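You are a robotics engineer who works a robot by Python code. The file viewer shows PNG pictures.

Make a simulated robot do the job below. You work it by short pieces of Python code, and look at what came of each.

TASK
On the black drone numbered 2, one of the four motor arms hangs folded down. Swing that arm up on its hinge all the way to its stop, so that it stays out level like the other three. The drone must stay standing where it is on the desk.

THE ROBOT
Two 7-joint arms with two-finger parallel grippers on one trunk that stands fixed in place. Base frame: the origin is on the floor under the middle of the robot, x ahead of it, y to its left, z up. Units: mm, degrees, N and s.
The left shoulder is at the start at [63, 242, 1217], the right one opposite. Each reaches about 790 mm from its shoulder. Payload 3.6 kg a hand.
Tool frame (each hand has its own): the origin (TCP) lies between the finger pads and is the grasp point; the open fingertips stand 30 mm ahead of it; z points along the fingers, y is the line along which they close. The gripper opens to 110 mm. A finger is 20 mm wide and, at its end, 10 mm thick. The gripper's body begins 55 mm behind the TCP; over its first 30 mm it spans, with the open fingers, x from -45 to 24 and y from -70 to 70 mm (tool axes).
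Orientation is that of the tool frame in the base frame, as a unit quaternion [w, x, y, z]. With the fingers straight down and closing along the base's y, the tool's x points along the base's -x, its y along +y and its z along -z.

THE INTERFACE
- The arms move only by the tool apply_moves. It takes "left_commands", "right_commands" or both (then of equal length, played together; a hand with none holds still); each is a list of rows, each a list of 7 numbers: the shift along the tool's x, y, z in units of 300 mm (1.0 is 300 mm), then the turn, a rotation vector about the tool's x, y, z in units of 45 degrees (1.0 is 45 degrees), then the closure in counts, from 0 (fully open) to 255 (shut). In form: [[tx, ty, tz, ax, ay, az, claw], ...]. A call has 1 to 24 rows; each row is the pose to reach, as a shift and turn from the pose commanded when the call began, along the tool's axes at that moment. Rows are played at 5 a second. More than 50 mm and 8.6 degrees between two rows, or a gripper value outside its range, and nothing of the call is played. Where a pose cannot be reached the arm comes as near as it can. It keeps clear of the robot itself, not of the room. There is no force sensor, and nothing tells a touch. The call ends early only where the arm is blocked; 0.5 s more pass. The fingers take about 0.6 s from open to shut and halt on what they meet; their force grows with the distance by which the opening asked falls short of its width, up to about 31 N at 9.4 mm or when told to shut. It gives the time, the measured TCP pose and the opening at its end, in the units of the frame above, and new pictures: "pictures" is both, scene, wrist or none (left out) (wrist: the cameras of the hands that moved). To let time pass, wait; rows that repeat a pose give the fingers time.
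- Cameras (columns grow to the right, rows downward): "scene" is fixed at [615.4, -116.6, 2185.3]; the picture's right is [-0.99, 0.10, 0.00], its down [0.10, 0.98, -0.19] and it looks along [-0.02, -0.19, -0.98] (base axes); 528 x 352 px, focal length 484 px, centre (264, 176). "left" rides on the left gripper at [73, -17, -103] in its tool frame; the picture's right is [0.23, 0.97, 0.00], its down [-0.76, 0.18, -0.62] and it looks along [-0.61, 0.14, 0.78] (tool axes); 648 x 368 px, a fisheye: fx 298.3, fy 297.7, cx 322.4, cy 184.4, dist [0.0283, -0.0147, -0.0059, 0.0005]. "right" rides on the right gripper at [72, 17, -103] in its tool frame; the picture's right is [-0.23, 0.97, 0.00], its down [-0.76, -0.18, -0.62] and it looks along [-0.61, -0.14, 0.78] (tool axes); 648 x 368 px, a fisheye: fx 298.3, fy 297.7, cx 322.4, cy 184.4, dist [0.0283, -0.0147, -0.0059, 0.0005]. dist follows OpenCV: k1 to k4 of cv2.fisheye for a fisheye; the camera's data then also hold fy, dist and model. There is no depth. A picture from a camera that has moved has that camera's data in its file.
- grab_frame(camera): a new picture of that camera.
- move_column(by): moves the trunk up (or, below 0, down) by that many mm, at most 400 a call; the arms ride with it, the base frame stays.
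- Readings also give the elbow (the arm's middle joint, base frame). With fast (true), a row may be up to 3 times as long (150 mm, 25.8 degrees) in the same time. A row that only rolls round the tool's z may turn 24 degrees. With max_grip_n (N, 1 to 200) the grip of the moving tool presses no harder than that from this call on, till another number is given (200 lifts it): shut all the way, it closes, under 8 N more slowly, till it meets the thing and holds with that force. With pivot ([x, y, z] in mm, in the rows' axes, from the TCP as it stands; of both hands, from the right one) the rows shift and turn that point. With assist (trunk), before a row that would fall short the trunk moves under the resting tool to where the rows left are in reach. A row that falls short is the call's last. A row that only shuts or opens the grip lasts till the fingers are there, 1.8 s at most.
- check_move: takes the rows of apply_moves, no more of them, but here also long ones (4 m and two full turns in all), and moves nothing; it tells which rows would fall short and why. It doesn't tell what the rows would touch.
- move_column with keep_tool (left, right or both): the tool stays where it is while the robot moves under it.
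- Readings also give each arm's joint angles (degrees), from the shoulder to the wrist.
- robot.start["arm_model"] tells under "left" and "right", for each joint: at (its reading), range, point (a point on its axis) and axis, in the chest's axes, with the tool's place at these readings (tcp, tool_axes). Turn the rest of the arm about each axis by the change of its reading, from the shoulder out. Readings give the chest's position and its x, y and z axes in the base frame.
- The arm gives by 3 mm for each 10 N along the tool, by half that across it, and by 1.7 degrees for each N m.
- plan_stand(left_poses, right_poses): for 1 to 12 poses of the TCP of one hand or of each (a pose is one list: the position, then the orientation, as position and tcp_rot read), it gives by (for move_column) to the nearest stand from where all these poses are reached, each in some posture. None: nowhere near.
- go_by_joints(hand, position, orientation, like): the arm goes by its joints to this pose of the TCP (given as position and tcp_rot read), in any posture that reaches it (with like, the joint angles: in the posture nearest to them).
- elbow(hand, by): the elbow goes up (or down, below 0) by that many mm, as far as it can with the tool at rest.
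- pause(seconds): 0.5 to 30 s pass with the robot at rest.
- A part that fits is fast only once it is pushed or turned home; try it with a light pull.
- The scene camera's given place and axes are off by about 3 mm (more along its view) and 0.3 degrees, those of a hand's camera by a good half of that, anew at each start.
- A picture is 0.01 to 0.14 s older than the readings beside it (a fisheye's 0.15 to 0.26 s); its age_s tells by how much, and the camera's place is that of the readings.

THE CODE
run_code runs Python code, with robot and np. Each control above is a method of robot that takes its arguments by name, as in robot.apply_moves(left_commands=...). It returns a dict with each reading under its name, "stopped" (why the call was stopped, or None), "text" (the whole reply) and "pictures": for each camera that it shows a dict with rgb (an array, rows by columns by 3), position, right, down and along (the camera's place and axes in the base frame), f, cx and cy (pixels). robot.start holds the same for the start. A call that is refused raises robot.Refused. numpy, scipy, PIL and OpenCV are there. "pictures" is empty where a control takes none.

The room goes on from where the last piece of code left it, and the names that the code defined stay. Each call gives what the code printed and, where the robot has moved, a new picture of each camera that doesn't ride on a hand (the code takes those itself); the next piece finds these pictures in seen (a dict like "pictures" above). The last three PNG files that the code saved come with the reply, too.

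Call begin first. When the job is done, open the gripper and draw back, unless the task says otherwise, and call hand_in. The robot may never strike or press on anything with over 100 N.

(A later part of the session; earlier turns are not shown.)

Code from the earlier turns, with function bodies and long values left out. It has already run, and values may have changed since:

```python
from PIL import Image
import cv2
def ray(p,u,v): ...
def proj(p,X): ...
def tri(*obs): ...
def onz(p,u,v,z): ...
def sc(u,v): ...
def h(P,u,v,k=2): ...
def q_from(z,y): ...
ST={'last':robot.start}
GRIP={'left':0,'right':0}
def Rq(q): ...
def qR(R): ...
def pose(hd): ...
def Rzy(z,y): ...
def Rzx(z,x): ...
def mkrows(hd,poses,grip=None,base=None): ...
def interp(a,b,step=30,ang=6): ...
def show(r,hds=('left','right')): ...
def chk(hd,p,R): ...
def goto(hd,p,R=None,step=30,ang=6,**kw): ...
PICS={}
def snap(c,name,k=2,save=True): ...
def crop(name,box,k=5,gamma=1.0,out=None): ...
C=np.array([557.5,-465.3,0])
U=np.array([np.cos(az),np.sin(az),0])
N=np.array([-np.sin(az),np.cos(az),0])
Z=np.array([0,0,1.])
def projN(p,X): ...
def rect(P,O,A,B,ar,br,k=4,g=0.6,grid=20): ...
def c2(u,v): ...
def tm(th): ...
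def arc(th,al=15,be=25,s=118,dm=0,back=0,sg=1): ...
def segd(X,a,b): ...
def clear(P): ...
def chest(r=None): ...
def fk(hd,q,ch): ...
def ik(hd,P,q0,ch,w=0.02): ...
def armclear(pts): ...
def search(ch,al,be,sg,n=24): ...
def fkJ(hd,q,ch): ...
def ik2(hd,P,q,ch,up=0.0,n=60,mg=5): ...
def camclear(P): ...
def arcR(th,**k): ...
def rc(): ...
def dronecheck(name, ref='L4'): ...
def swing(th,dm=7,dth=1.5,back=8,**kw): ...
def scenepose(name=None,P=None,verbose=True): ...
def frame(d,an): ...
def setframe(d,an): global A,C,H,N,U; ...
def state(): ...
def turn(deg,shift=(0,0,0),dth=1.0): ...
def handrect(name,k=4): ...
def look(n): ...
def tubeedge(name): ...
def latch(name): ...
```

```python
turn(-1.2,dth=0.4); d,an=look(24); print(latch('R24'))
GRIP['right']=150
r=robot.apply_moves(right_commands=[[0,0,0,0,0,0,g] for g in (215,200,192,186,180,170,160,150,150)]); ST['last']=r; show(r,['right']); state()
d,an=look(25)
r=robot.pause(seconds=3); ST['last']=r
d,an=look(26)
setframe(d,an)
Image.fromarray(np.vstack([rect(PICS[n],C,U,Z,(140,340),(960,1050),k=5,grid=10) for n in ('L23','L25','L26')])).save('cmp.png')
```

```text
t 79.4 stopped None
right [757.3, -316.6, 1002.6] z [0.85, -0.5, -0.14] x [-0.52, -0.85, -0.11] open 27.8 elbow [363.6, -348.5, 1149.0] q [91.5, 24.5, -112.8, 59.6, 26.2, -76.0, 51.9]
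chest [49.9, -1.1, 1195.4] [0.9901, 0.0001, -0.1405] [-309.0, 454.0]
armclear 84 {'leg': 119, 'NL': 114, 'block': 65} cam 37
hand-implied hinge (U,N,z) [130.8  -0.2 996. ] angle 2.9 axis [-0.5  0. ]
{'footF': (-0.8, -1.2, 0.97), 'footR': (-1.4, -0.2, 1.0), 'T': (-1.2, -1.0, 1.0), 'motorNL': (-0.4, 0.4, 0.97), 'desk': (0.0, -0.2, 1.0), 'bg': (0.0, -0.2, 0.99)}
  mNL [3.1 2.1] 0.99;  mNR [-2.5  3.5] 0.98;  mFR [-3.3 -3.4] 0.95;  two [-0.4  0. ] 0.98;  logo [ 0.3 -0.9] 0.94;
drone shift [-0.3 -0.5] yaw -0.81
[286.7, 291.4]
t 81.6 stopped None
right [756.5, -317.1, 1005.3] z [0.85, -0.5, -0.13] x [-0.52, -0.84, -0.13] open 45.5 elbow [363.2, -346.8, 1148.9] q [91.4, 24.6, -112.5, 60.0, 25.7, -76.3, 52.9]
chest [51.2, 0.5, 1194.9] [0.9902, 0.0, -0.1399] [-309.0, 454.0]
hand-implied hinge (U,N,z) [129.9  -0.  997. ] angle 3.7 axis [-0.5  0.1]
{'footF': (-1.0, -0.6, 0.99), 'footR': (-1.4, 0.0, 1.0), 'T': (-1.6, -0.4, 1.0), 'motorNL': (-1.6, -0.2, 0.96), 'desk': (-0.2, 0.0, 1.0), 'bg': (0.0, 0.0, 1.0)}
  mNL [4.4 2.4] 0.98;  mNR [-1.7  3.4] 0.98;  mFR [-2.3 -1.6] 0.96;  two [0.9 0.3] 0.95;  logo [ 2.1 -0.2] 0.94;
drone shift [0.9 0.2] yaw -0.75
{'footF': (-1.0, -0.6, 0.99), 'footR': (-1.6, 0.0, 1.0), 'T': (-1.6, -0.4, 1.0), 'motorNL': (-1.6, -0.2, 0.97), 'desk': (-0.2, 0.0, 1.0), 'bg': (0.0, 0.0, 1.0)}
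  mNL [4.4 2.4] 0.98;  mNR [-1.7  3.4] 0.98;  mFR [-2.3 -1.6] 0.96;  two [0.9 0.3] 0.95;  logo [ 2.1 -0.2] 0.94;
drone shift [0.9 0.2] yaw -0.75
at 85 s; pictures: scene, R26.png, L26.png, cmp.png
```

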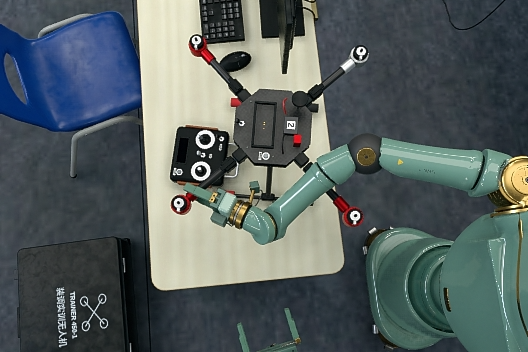

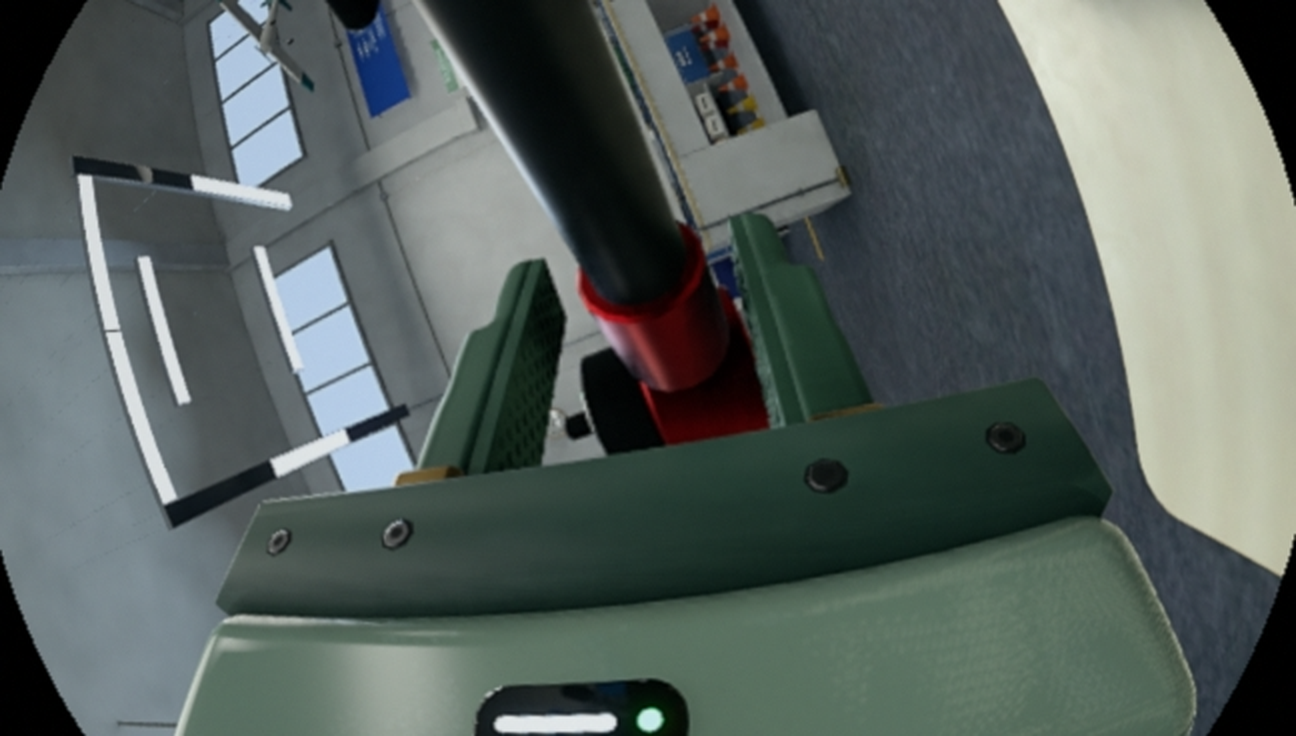

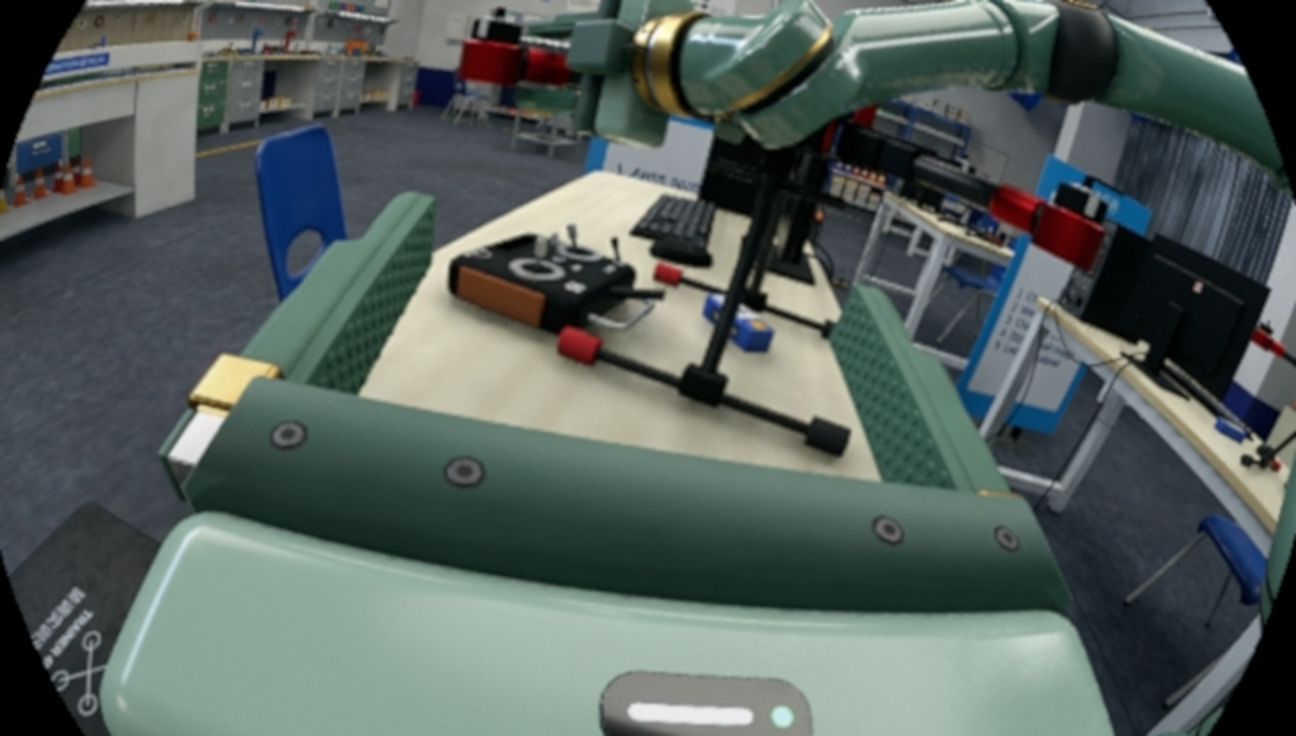

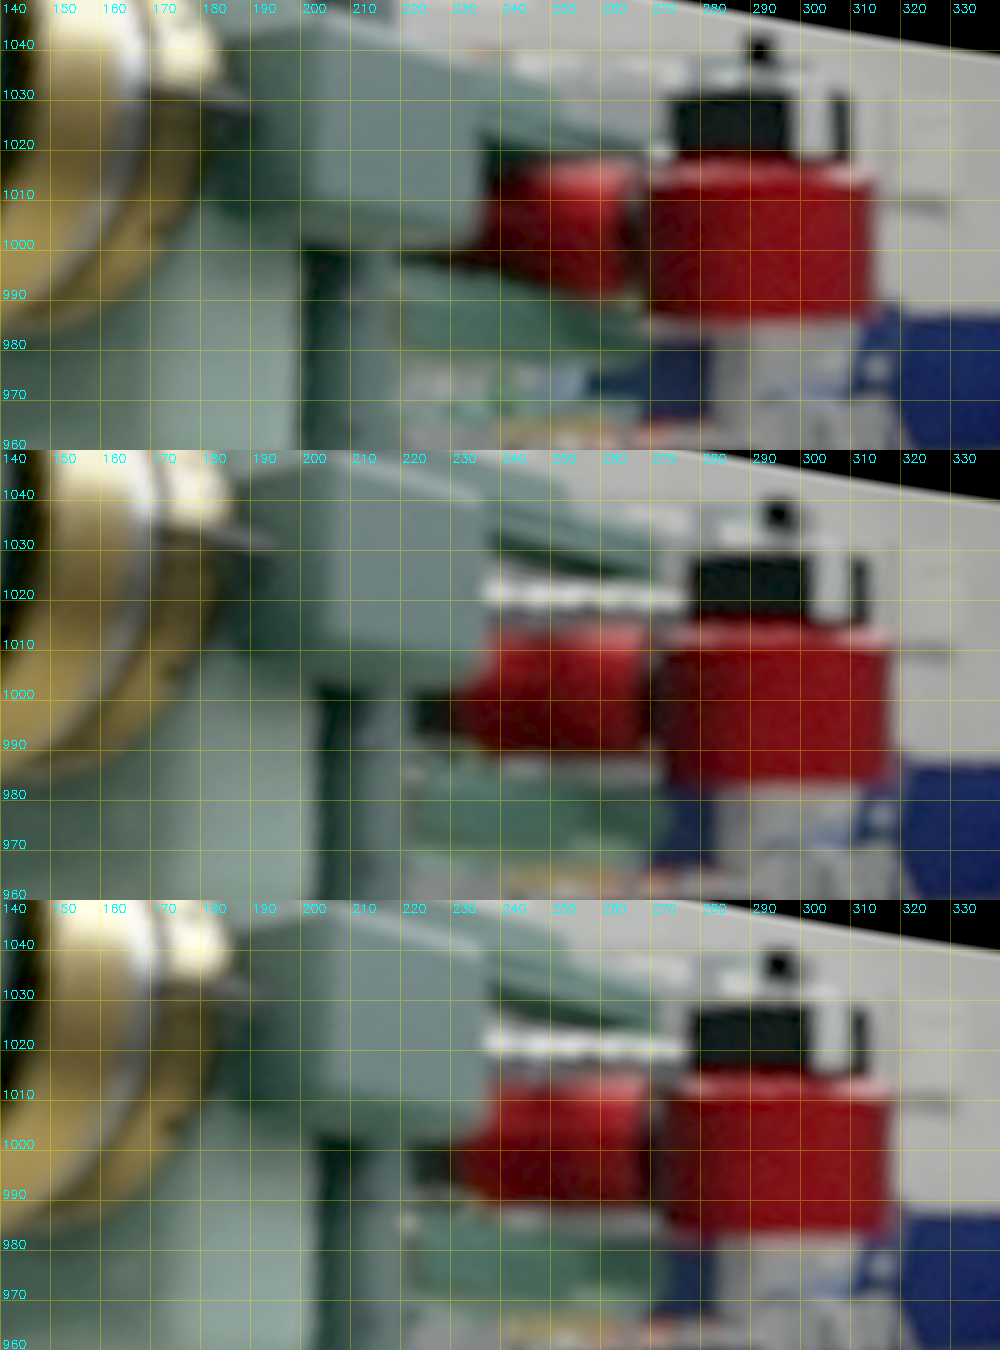

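```python
GRIP['right']=100
r=robot.apply_moves(right_commands=[[0,0,0,0,0,0,100]]*2); ST['last']=r
p,R=pose('right'); zt=R.apply([0,0,1])
r=goto('right',p-40*zt,R,step=8); rc()
r=goto('right',p-90*zt+20*N,R,step=10); rc()
d,an=look(27)
```

```text
t 87.0 stopped None
right [722.7, -296.3, 1011.0] z [0.85, -0.51, -0.13] x [-0.52, -0.84, -0.13] open 67.5 elbow [353.6, -368.2, 1149.7] q [91.2, 29.0, -109.3, 73.4, 27.7, -88.4, 55.7]
chest [51.2, 0.6, 1194.9] [0.9902, 0.0, -0.14] [-309.0, 454.0]
armclear 81 {'leg': 127, 'NL': 101, 'block': 83} cam 53
t 88.8 stopped None
right [669.1, -254.9, 1014.8] z [0.85, -0.5, -0.13] x [-0.52, -0.85, -0.13] open 67.5 elbow [347.3, -379.6, 1142.6] q [89.3, 30.9, -105.5, 88.9, 33.7, -107.1, 61.6]
chest [50.0, 0.9, 1194.4] [0.99, 0.0, -0.1409] [-309.0, 454.0]
armclear 58 {'leg': 153, 'NL': 81, 'block': 135} cam 85
{'footF': (-1.0, -0.4, 0.98), 'footR': (-1.6, 0.0, 0.99), 'T': (-1.6, -0.4, 1.0), 'motorNL': (-1.8, -0.4, 0.95), 'desk': (-0.2, 0.0, 1.0), 'bg': (0.0, 0.0, 1.0)}
  mNL [4.4 2.4] 0.98;  mNR [-1.7  3.4] 0.98;  mFR [-2.3 -1.6] 0.96;  two [0.9 0.3] 0.95;  logo [ 2.1 -0.2] 0.94;
drone shift [0.9 0.2] yaw -0.75
at 89 s; pictures: scene, R27.png, L27.png
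```

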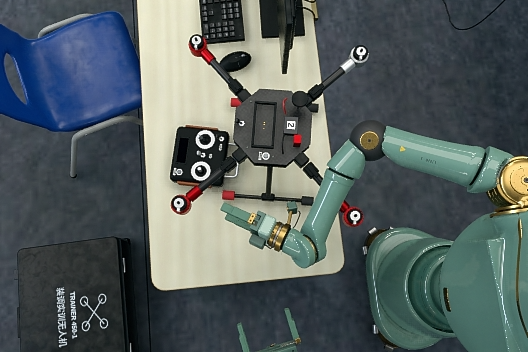

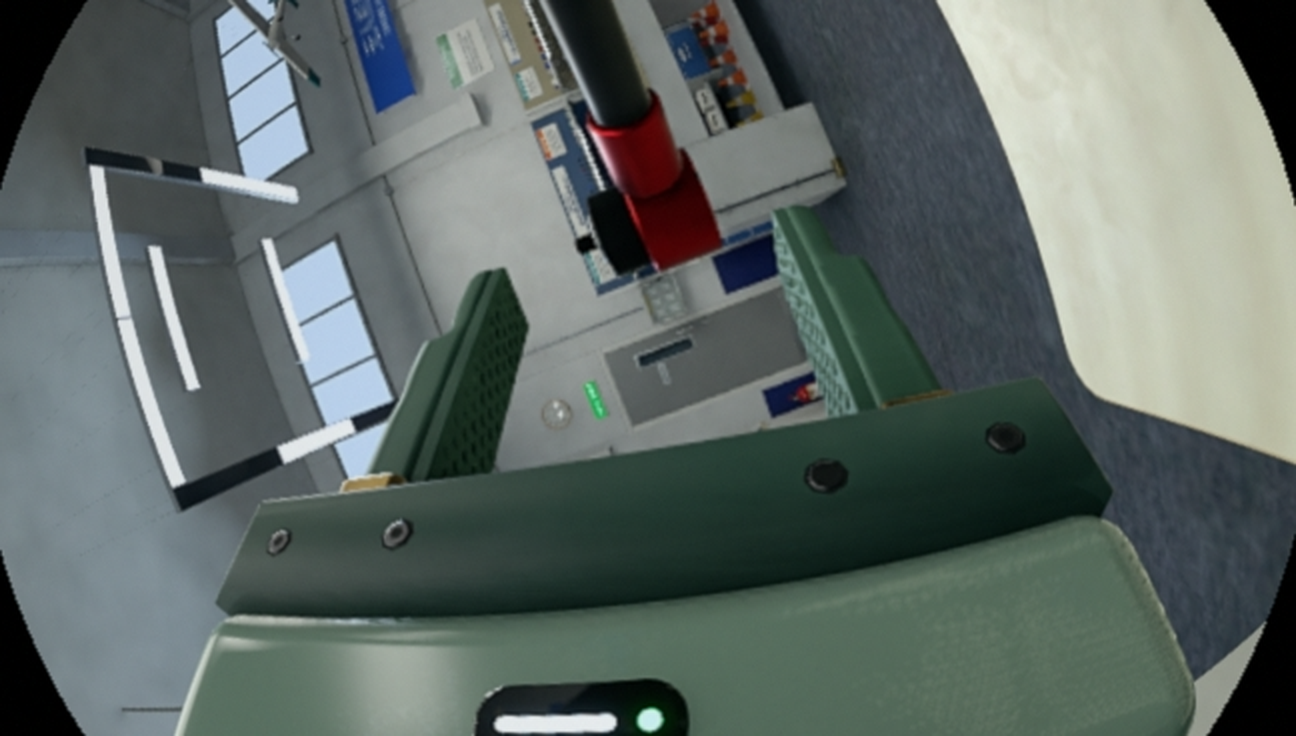

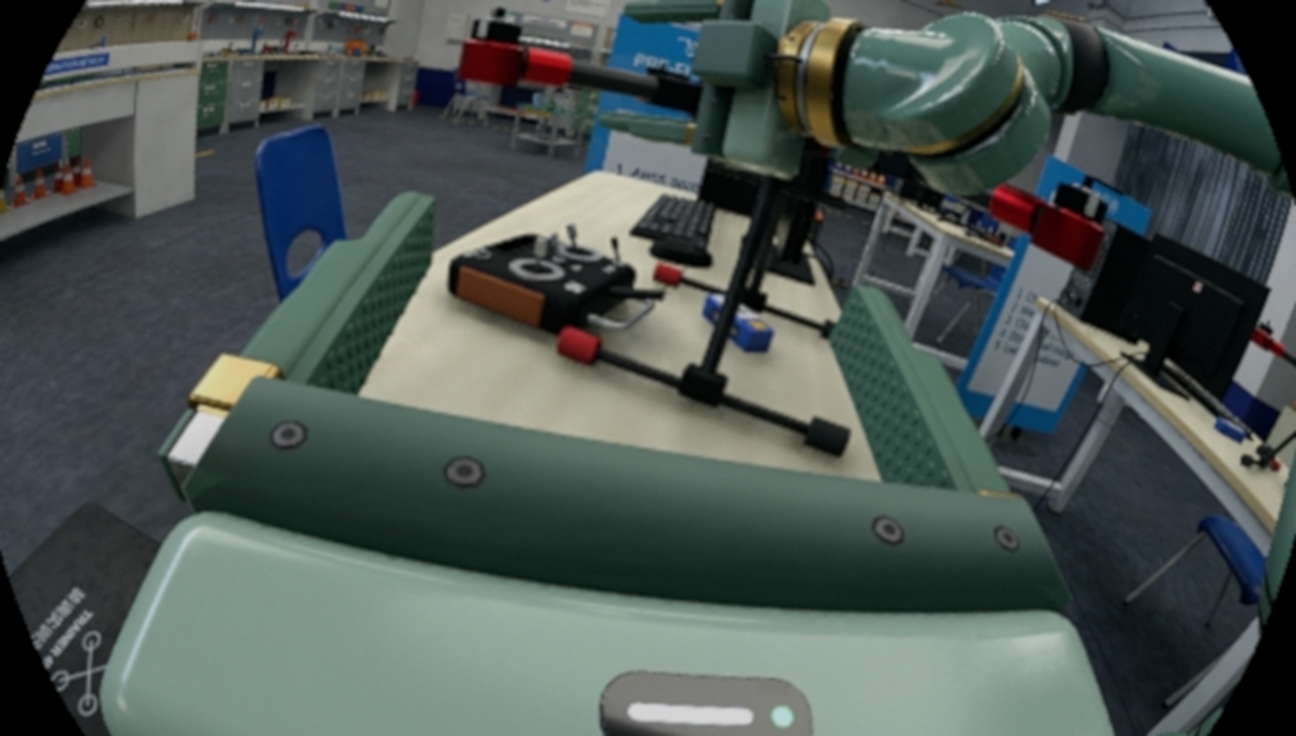

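```python
p,R=pose('right')
r=goto('right',p+[0,0,90],R,step=15); rc()
r=goto('right',p+[-30,10,220],R,step=25); rc()
GRIP['right']=0
r=robot.apply_moves(right_commands=[[0,0,0,0,0,0,0]]*2); ST['last']=r
d,an=look(28); setframe(d,an)
Image.fromarray(np.vstack([rect(PICS['L28'],C,U,Z,(60,340),(960,1050),k=5,grid=10),rect(PICS['L28'],C,N,Z,(60,340),(960,1050),k=5,grid=10)])).save('cmp.png')
Image.fromarray(rect(PICS['S28'],C+Z*1005,U,N,(-340,340),(-340,340),k=2,g=0.8,grid=40)).save('top.png')
```

```text
t 90.4 stopped None
right [669.5, -253.7, 1104.9] z [0.85, -0.5, -0.13] x [-0.52, -0.85, -0.13] open 67.5 elbow [345.3, -392.9, 1186.1] q [98.1, 34.0, -101.3, 95.4, 42.3, -110.4, 54.7]
chest [50.2, 1.1, 1194.4] [0.99, 0.0, -0.141] [-309.0, 454.0]
armclear 117 {'leg': 190, 'NL': 108, 'block': 153} cam 122
t 92.1 stopped None
right [639.0, -244.9, 1234.8] z [0.85, -0.51, -0.13] x [-0.52, -0.84, -0.13] open 67.5 elbow [337.8, -402.3, 1240.8] q [108.7, 36.1, -91.8, 102.8, 57.7, -120.7, 47.3]
chest [49.9, 0.8, 1194.9] [0.9901, 0.0, -0.1405] [-309.0, 454.0]
armclear 204 {'leg': 277, 'NL': 204, 'block': 235} cam 233
{'footF': (-1.0, -0.6, 0.99), 'footR': (-1.6, 0.0, 1.0), 'T': (-1.6, -0.4, 1.0), 'motorNL': (-1.6, -0.2, 0.98), 'desk': (-0.2, 0.0, 1.0), 'bg': (0.0, 0.0, 1.0)}
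  mNL [-30.1  35.1] 0.46;  mNR [-1.7  3.4] 0.98;  mFR [-2.3 -1.6] 0.96;  two [0.9 0.3] 0.95;  logo [ 2.1 -0.2] 0.94;
drone shift [0.8 0.2] yaw -0.73
at 93 s; pictures: scene, L28.png, cmp.png, top.png
```

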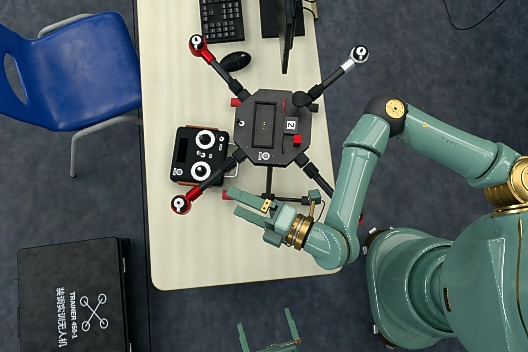

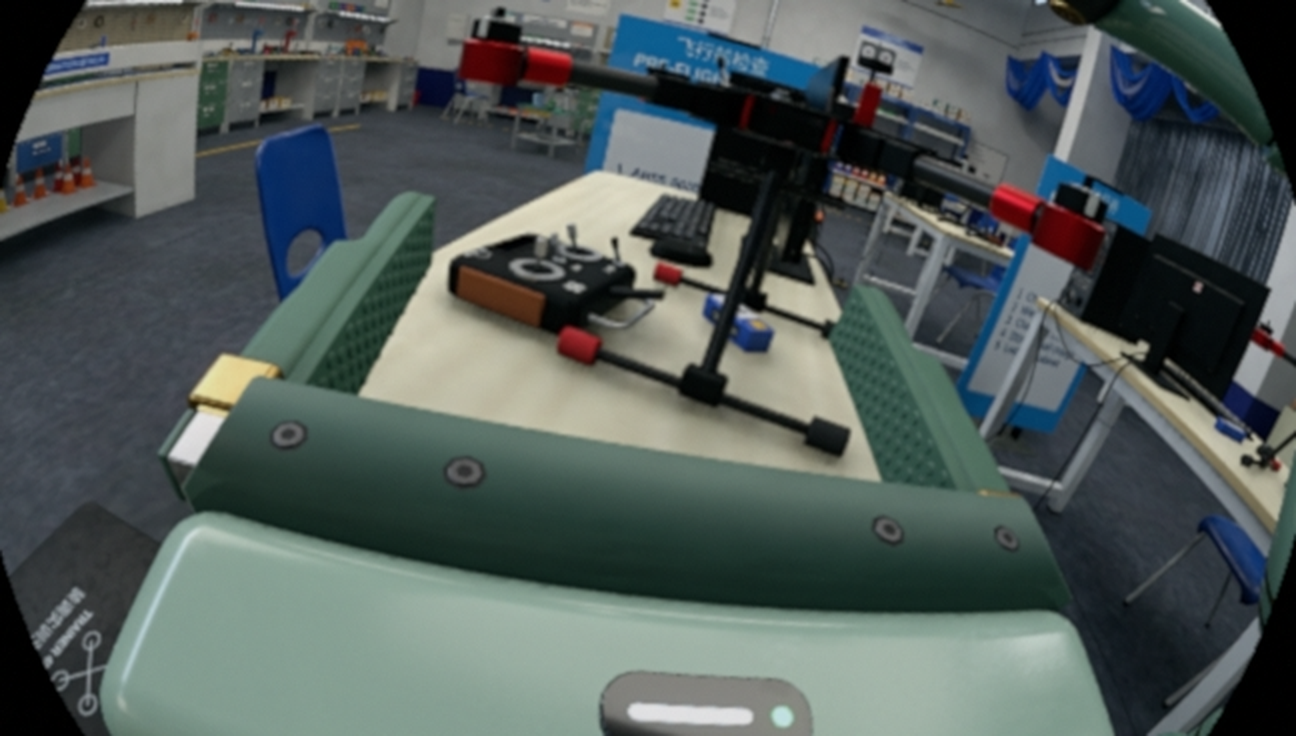

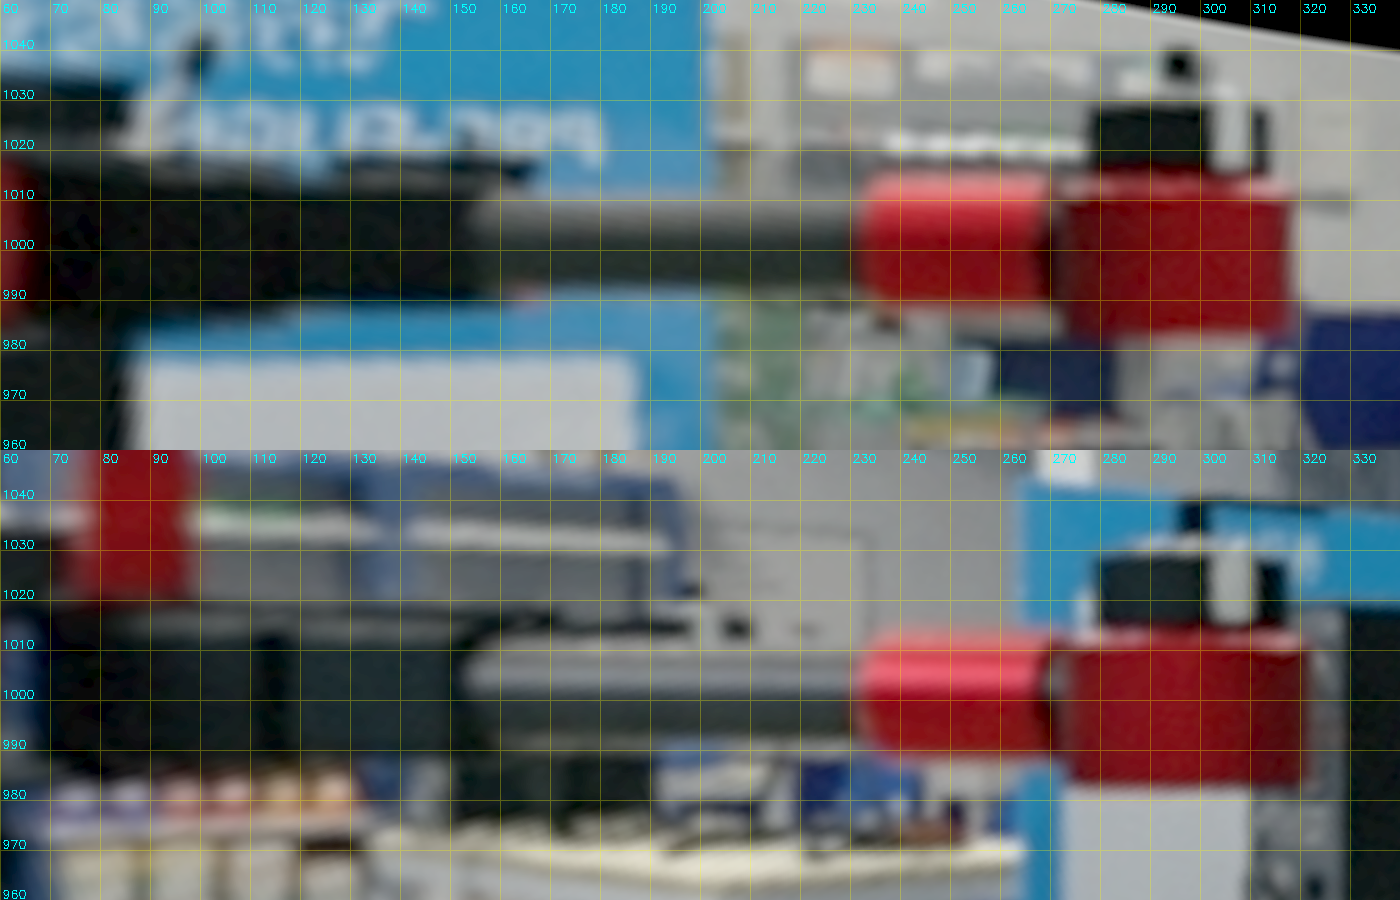

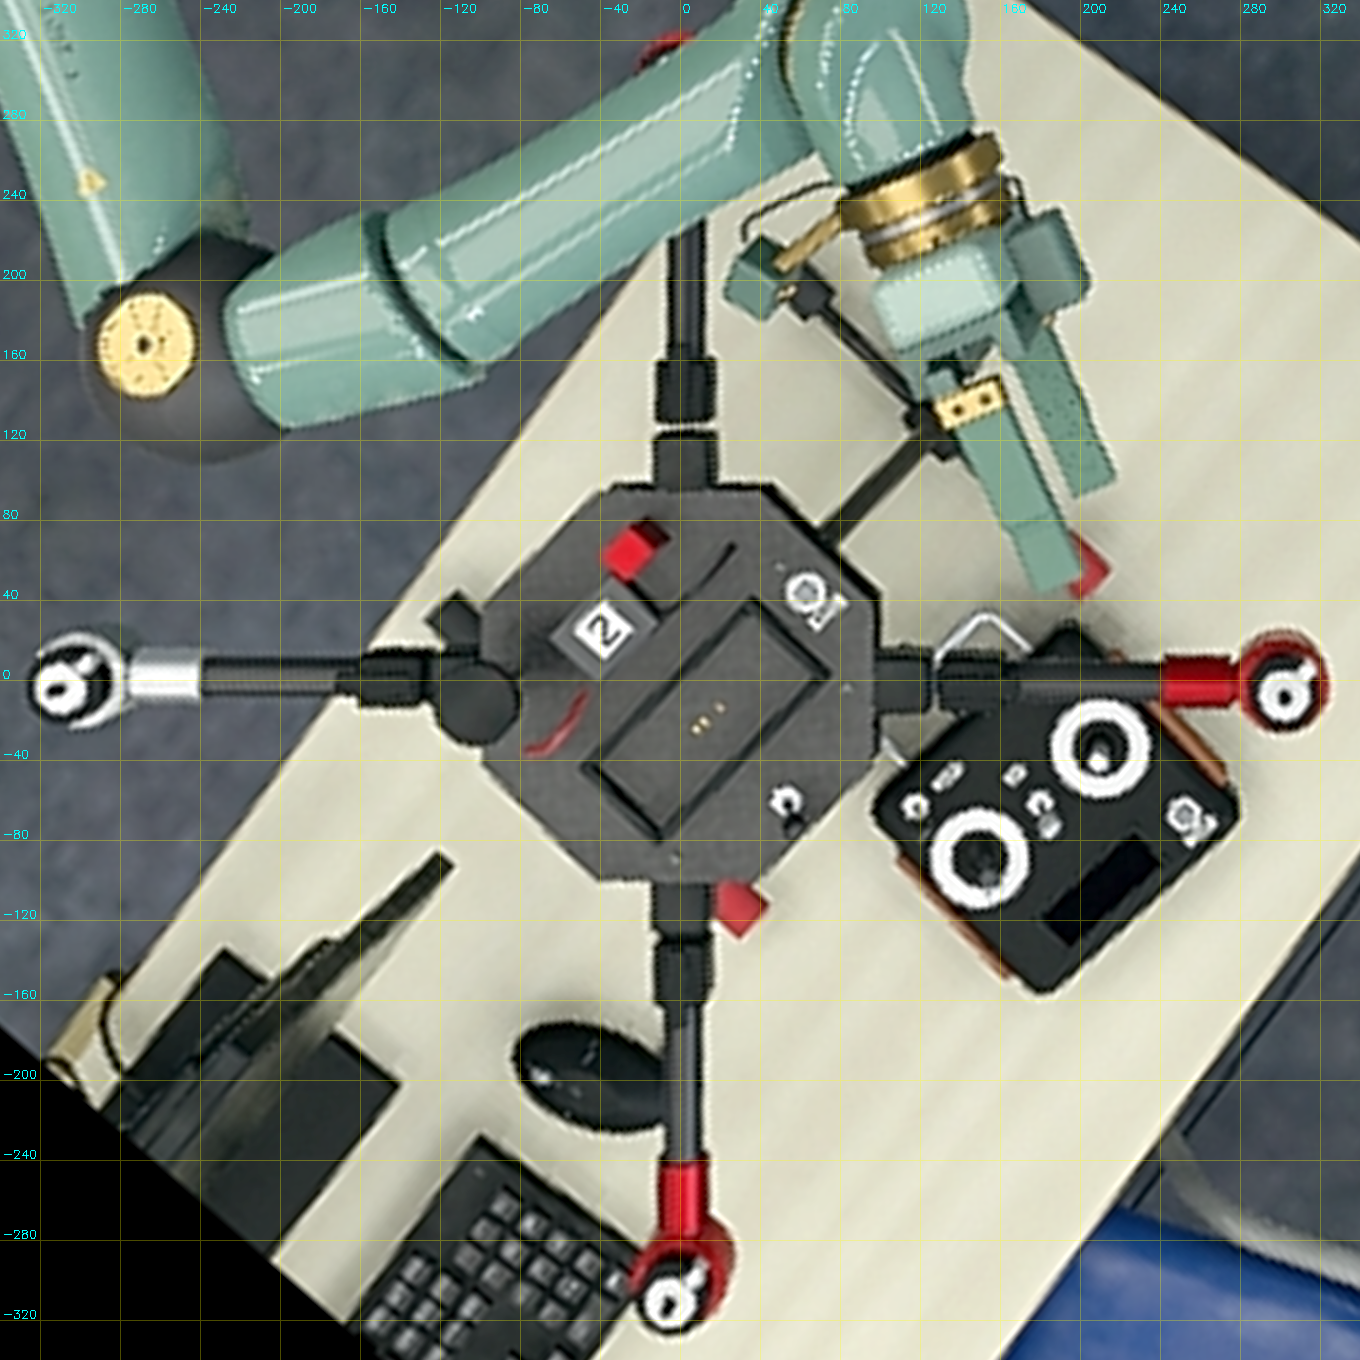

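```python
r=robot.pause(seconds=20); ST['last']=r; show(r)
d,an=look(29)
Image.fromarray(np.vstack([rect(PICS[n],C,U,Z,(60,340),(960,1050),k=5,grid=10) for n in ('L28','L29')])).save('cmp.png')
Image.fromarray(np.hstack([PICS[n]['rgb'][60:220,150:340] for n in ('S0','S29')])).resize((1520,640),Image.LANCZOS).save('top.png')
```

```text
t 112.8 stopped None
left [620.4, 19.3, 949.7] z [0.19, -0.96, 0.2] x [-0.04, 0.19, 0.98] open 109.8 elbow [310.9, 263.7, 994.0] q [53.9, 6.8, -33.9, 39.2, -66.4, 78.8, -129.4]
right [638.6, -244.7, 1234.6] z [0.85, -0.51, -0.13] x [-0.52, -0.84, -0.13] open 109.6 elbow [336.3, -403.4, 1238.5] q [108.6, 36.1, -91.7, 102.9, 57.8, -120.8, 47.3]
chest [51.4, 1.4, 1195.1] [0.9901, 0.0, -0.1405] [-309.0, 454.0]
{'footF': (-1.0, -0.4, 0.98), 'footR': (-1.6, 0.0, 0.99), 'T': (-1.6, -0.4, 1.0), 'motorNL': (-1.6, -0.2, 0.98), 'desk': (-0.2, 0.0, 1.0), 'bg': (0.0, 0.0, 1.0)}
  mNL [-30.1  35.1] 0.46;  mNR [-1.7  3.4] 0.98;  mFR [-2.3 -1.6] 0.96;  two [0.9 0.3] 0.95;  logo [ 2.1 -0.2] 0.94;
drone shift [0.8 0.2] yaw -0.73
at 113 s; pictures: scene, L29.png, cmp.png, top.png
```

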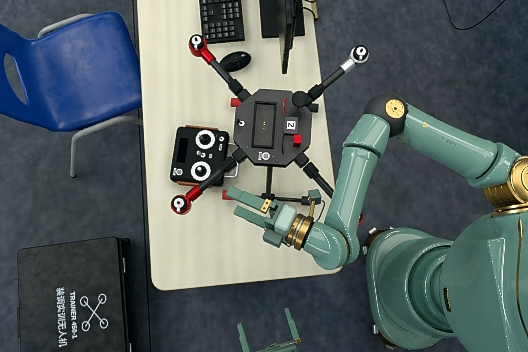

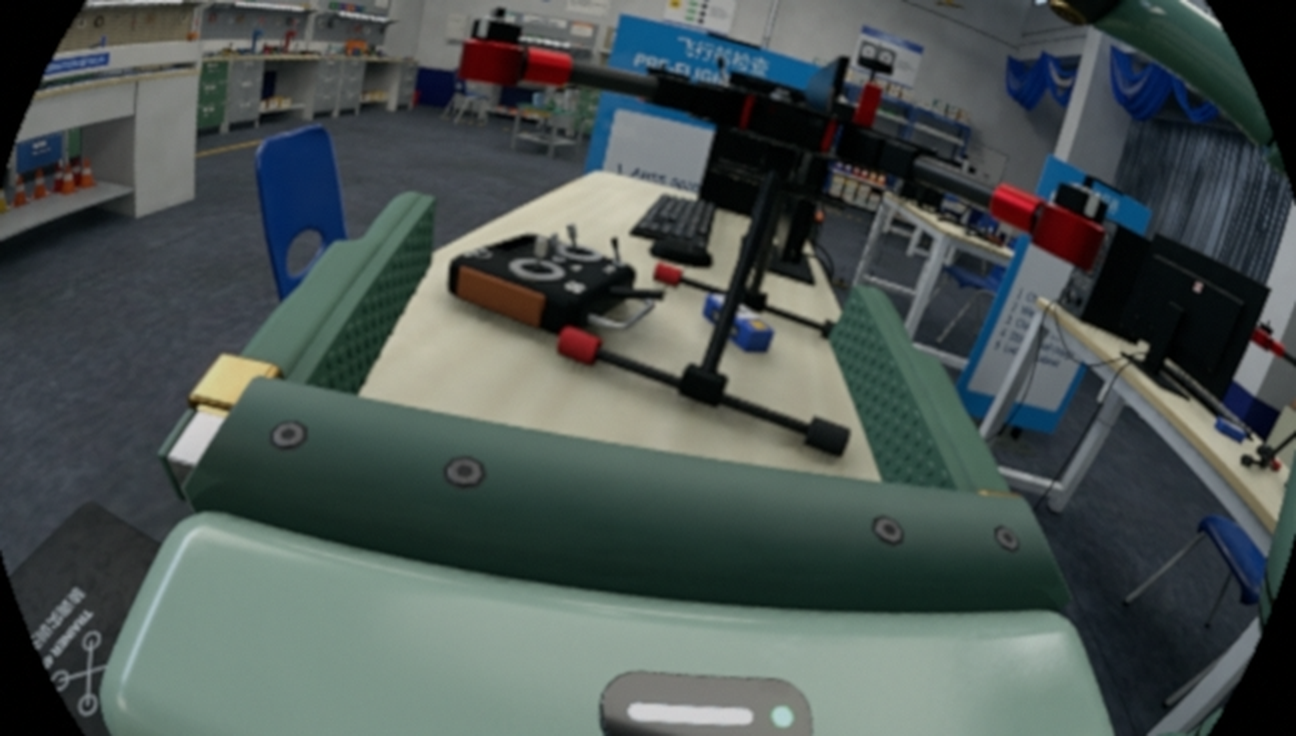

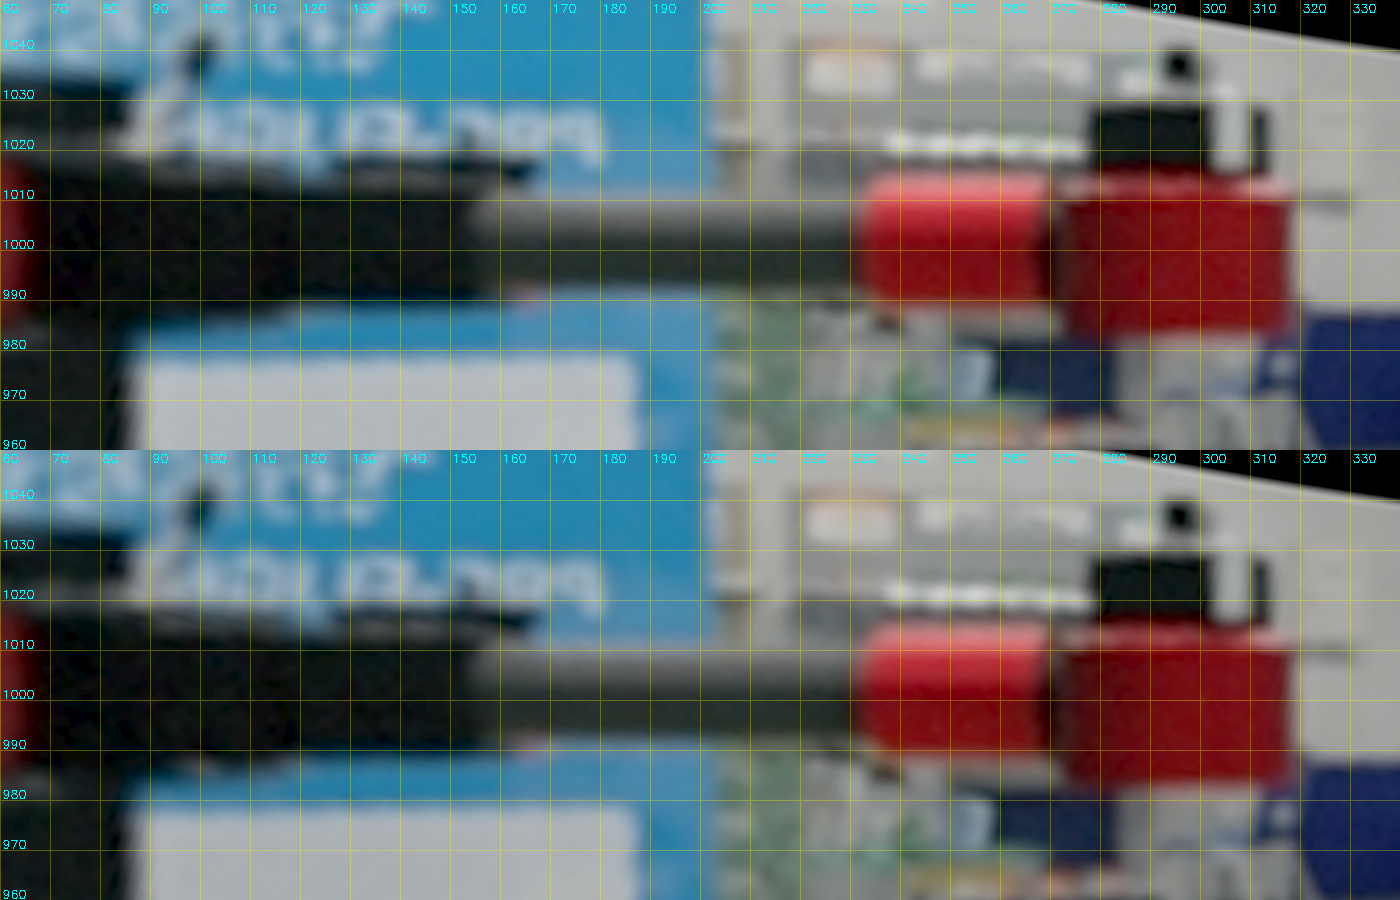

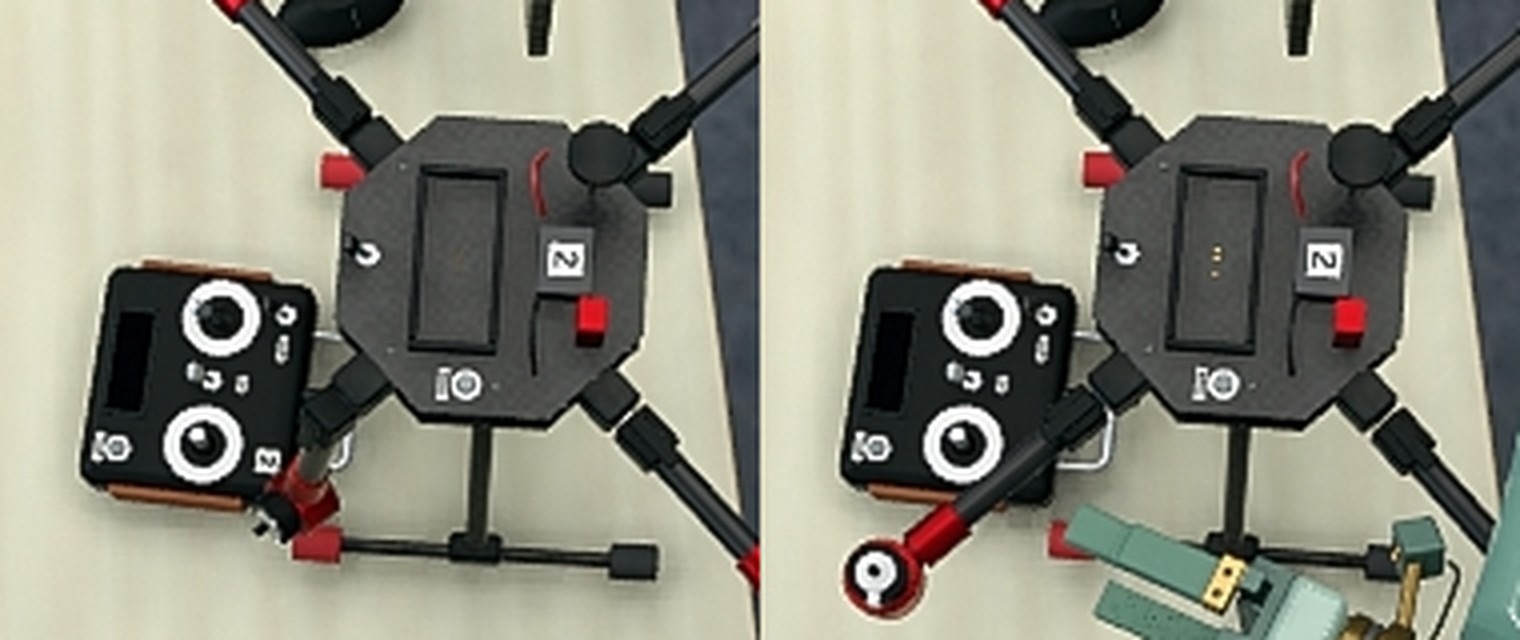

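Request:
hand_in()

```text
Handed in.
```

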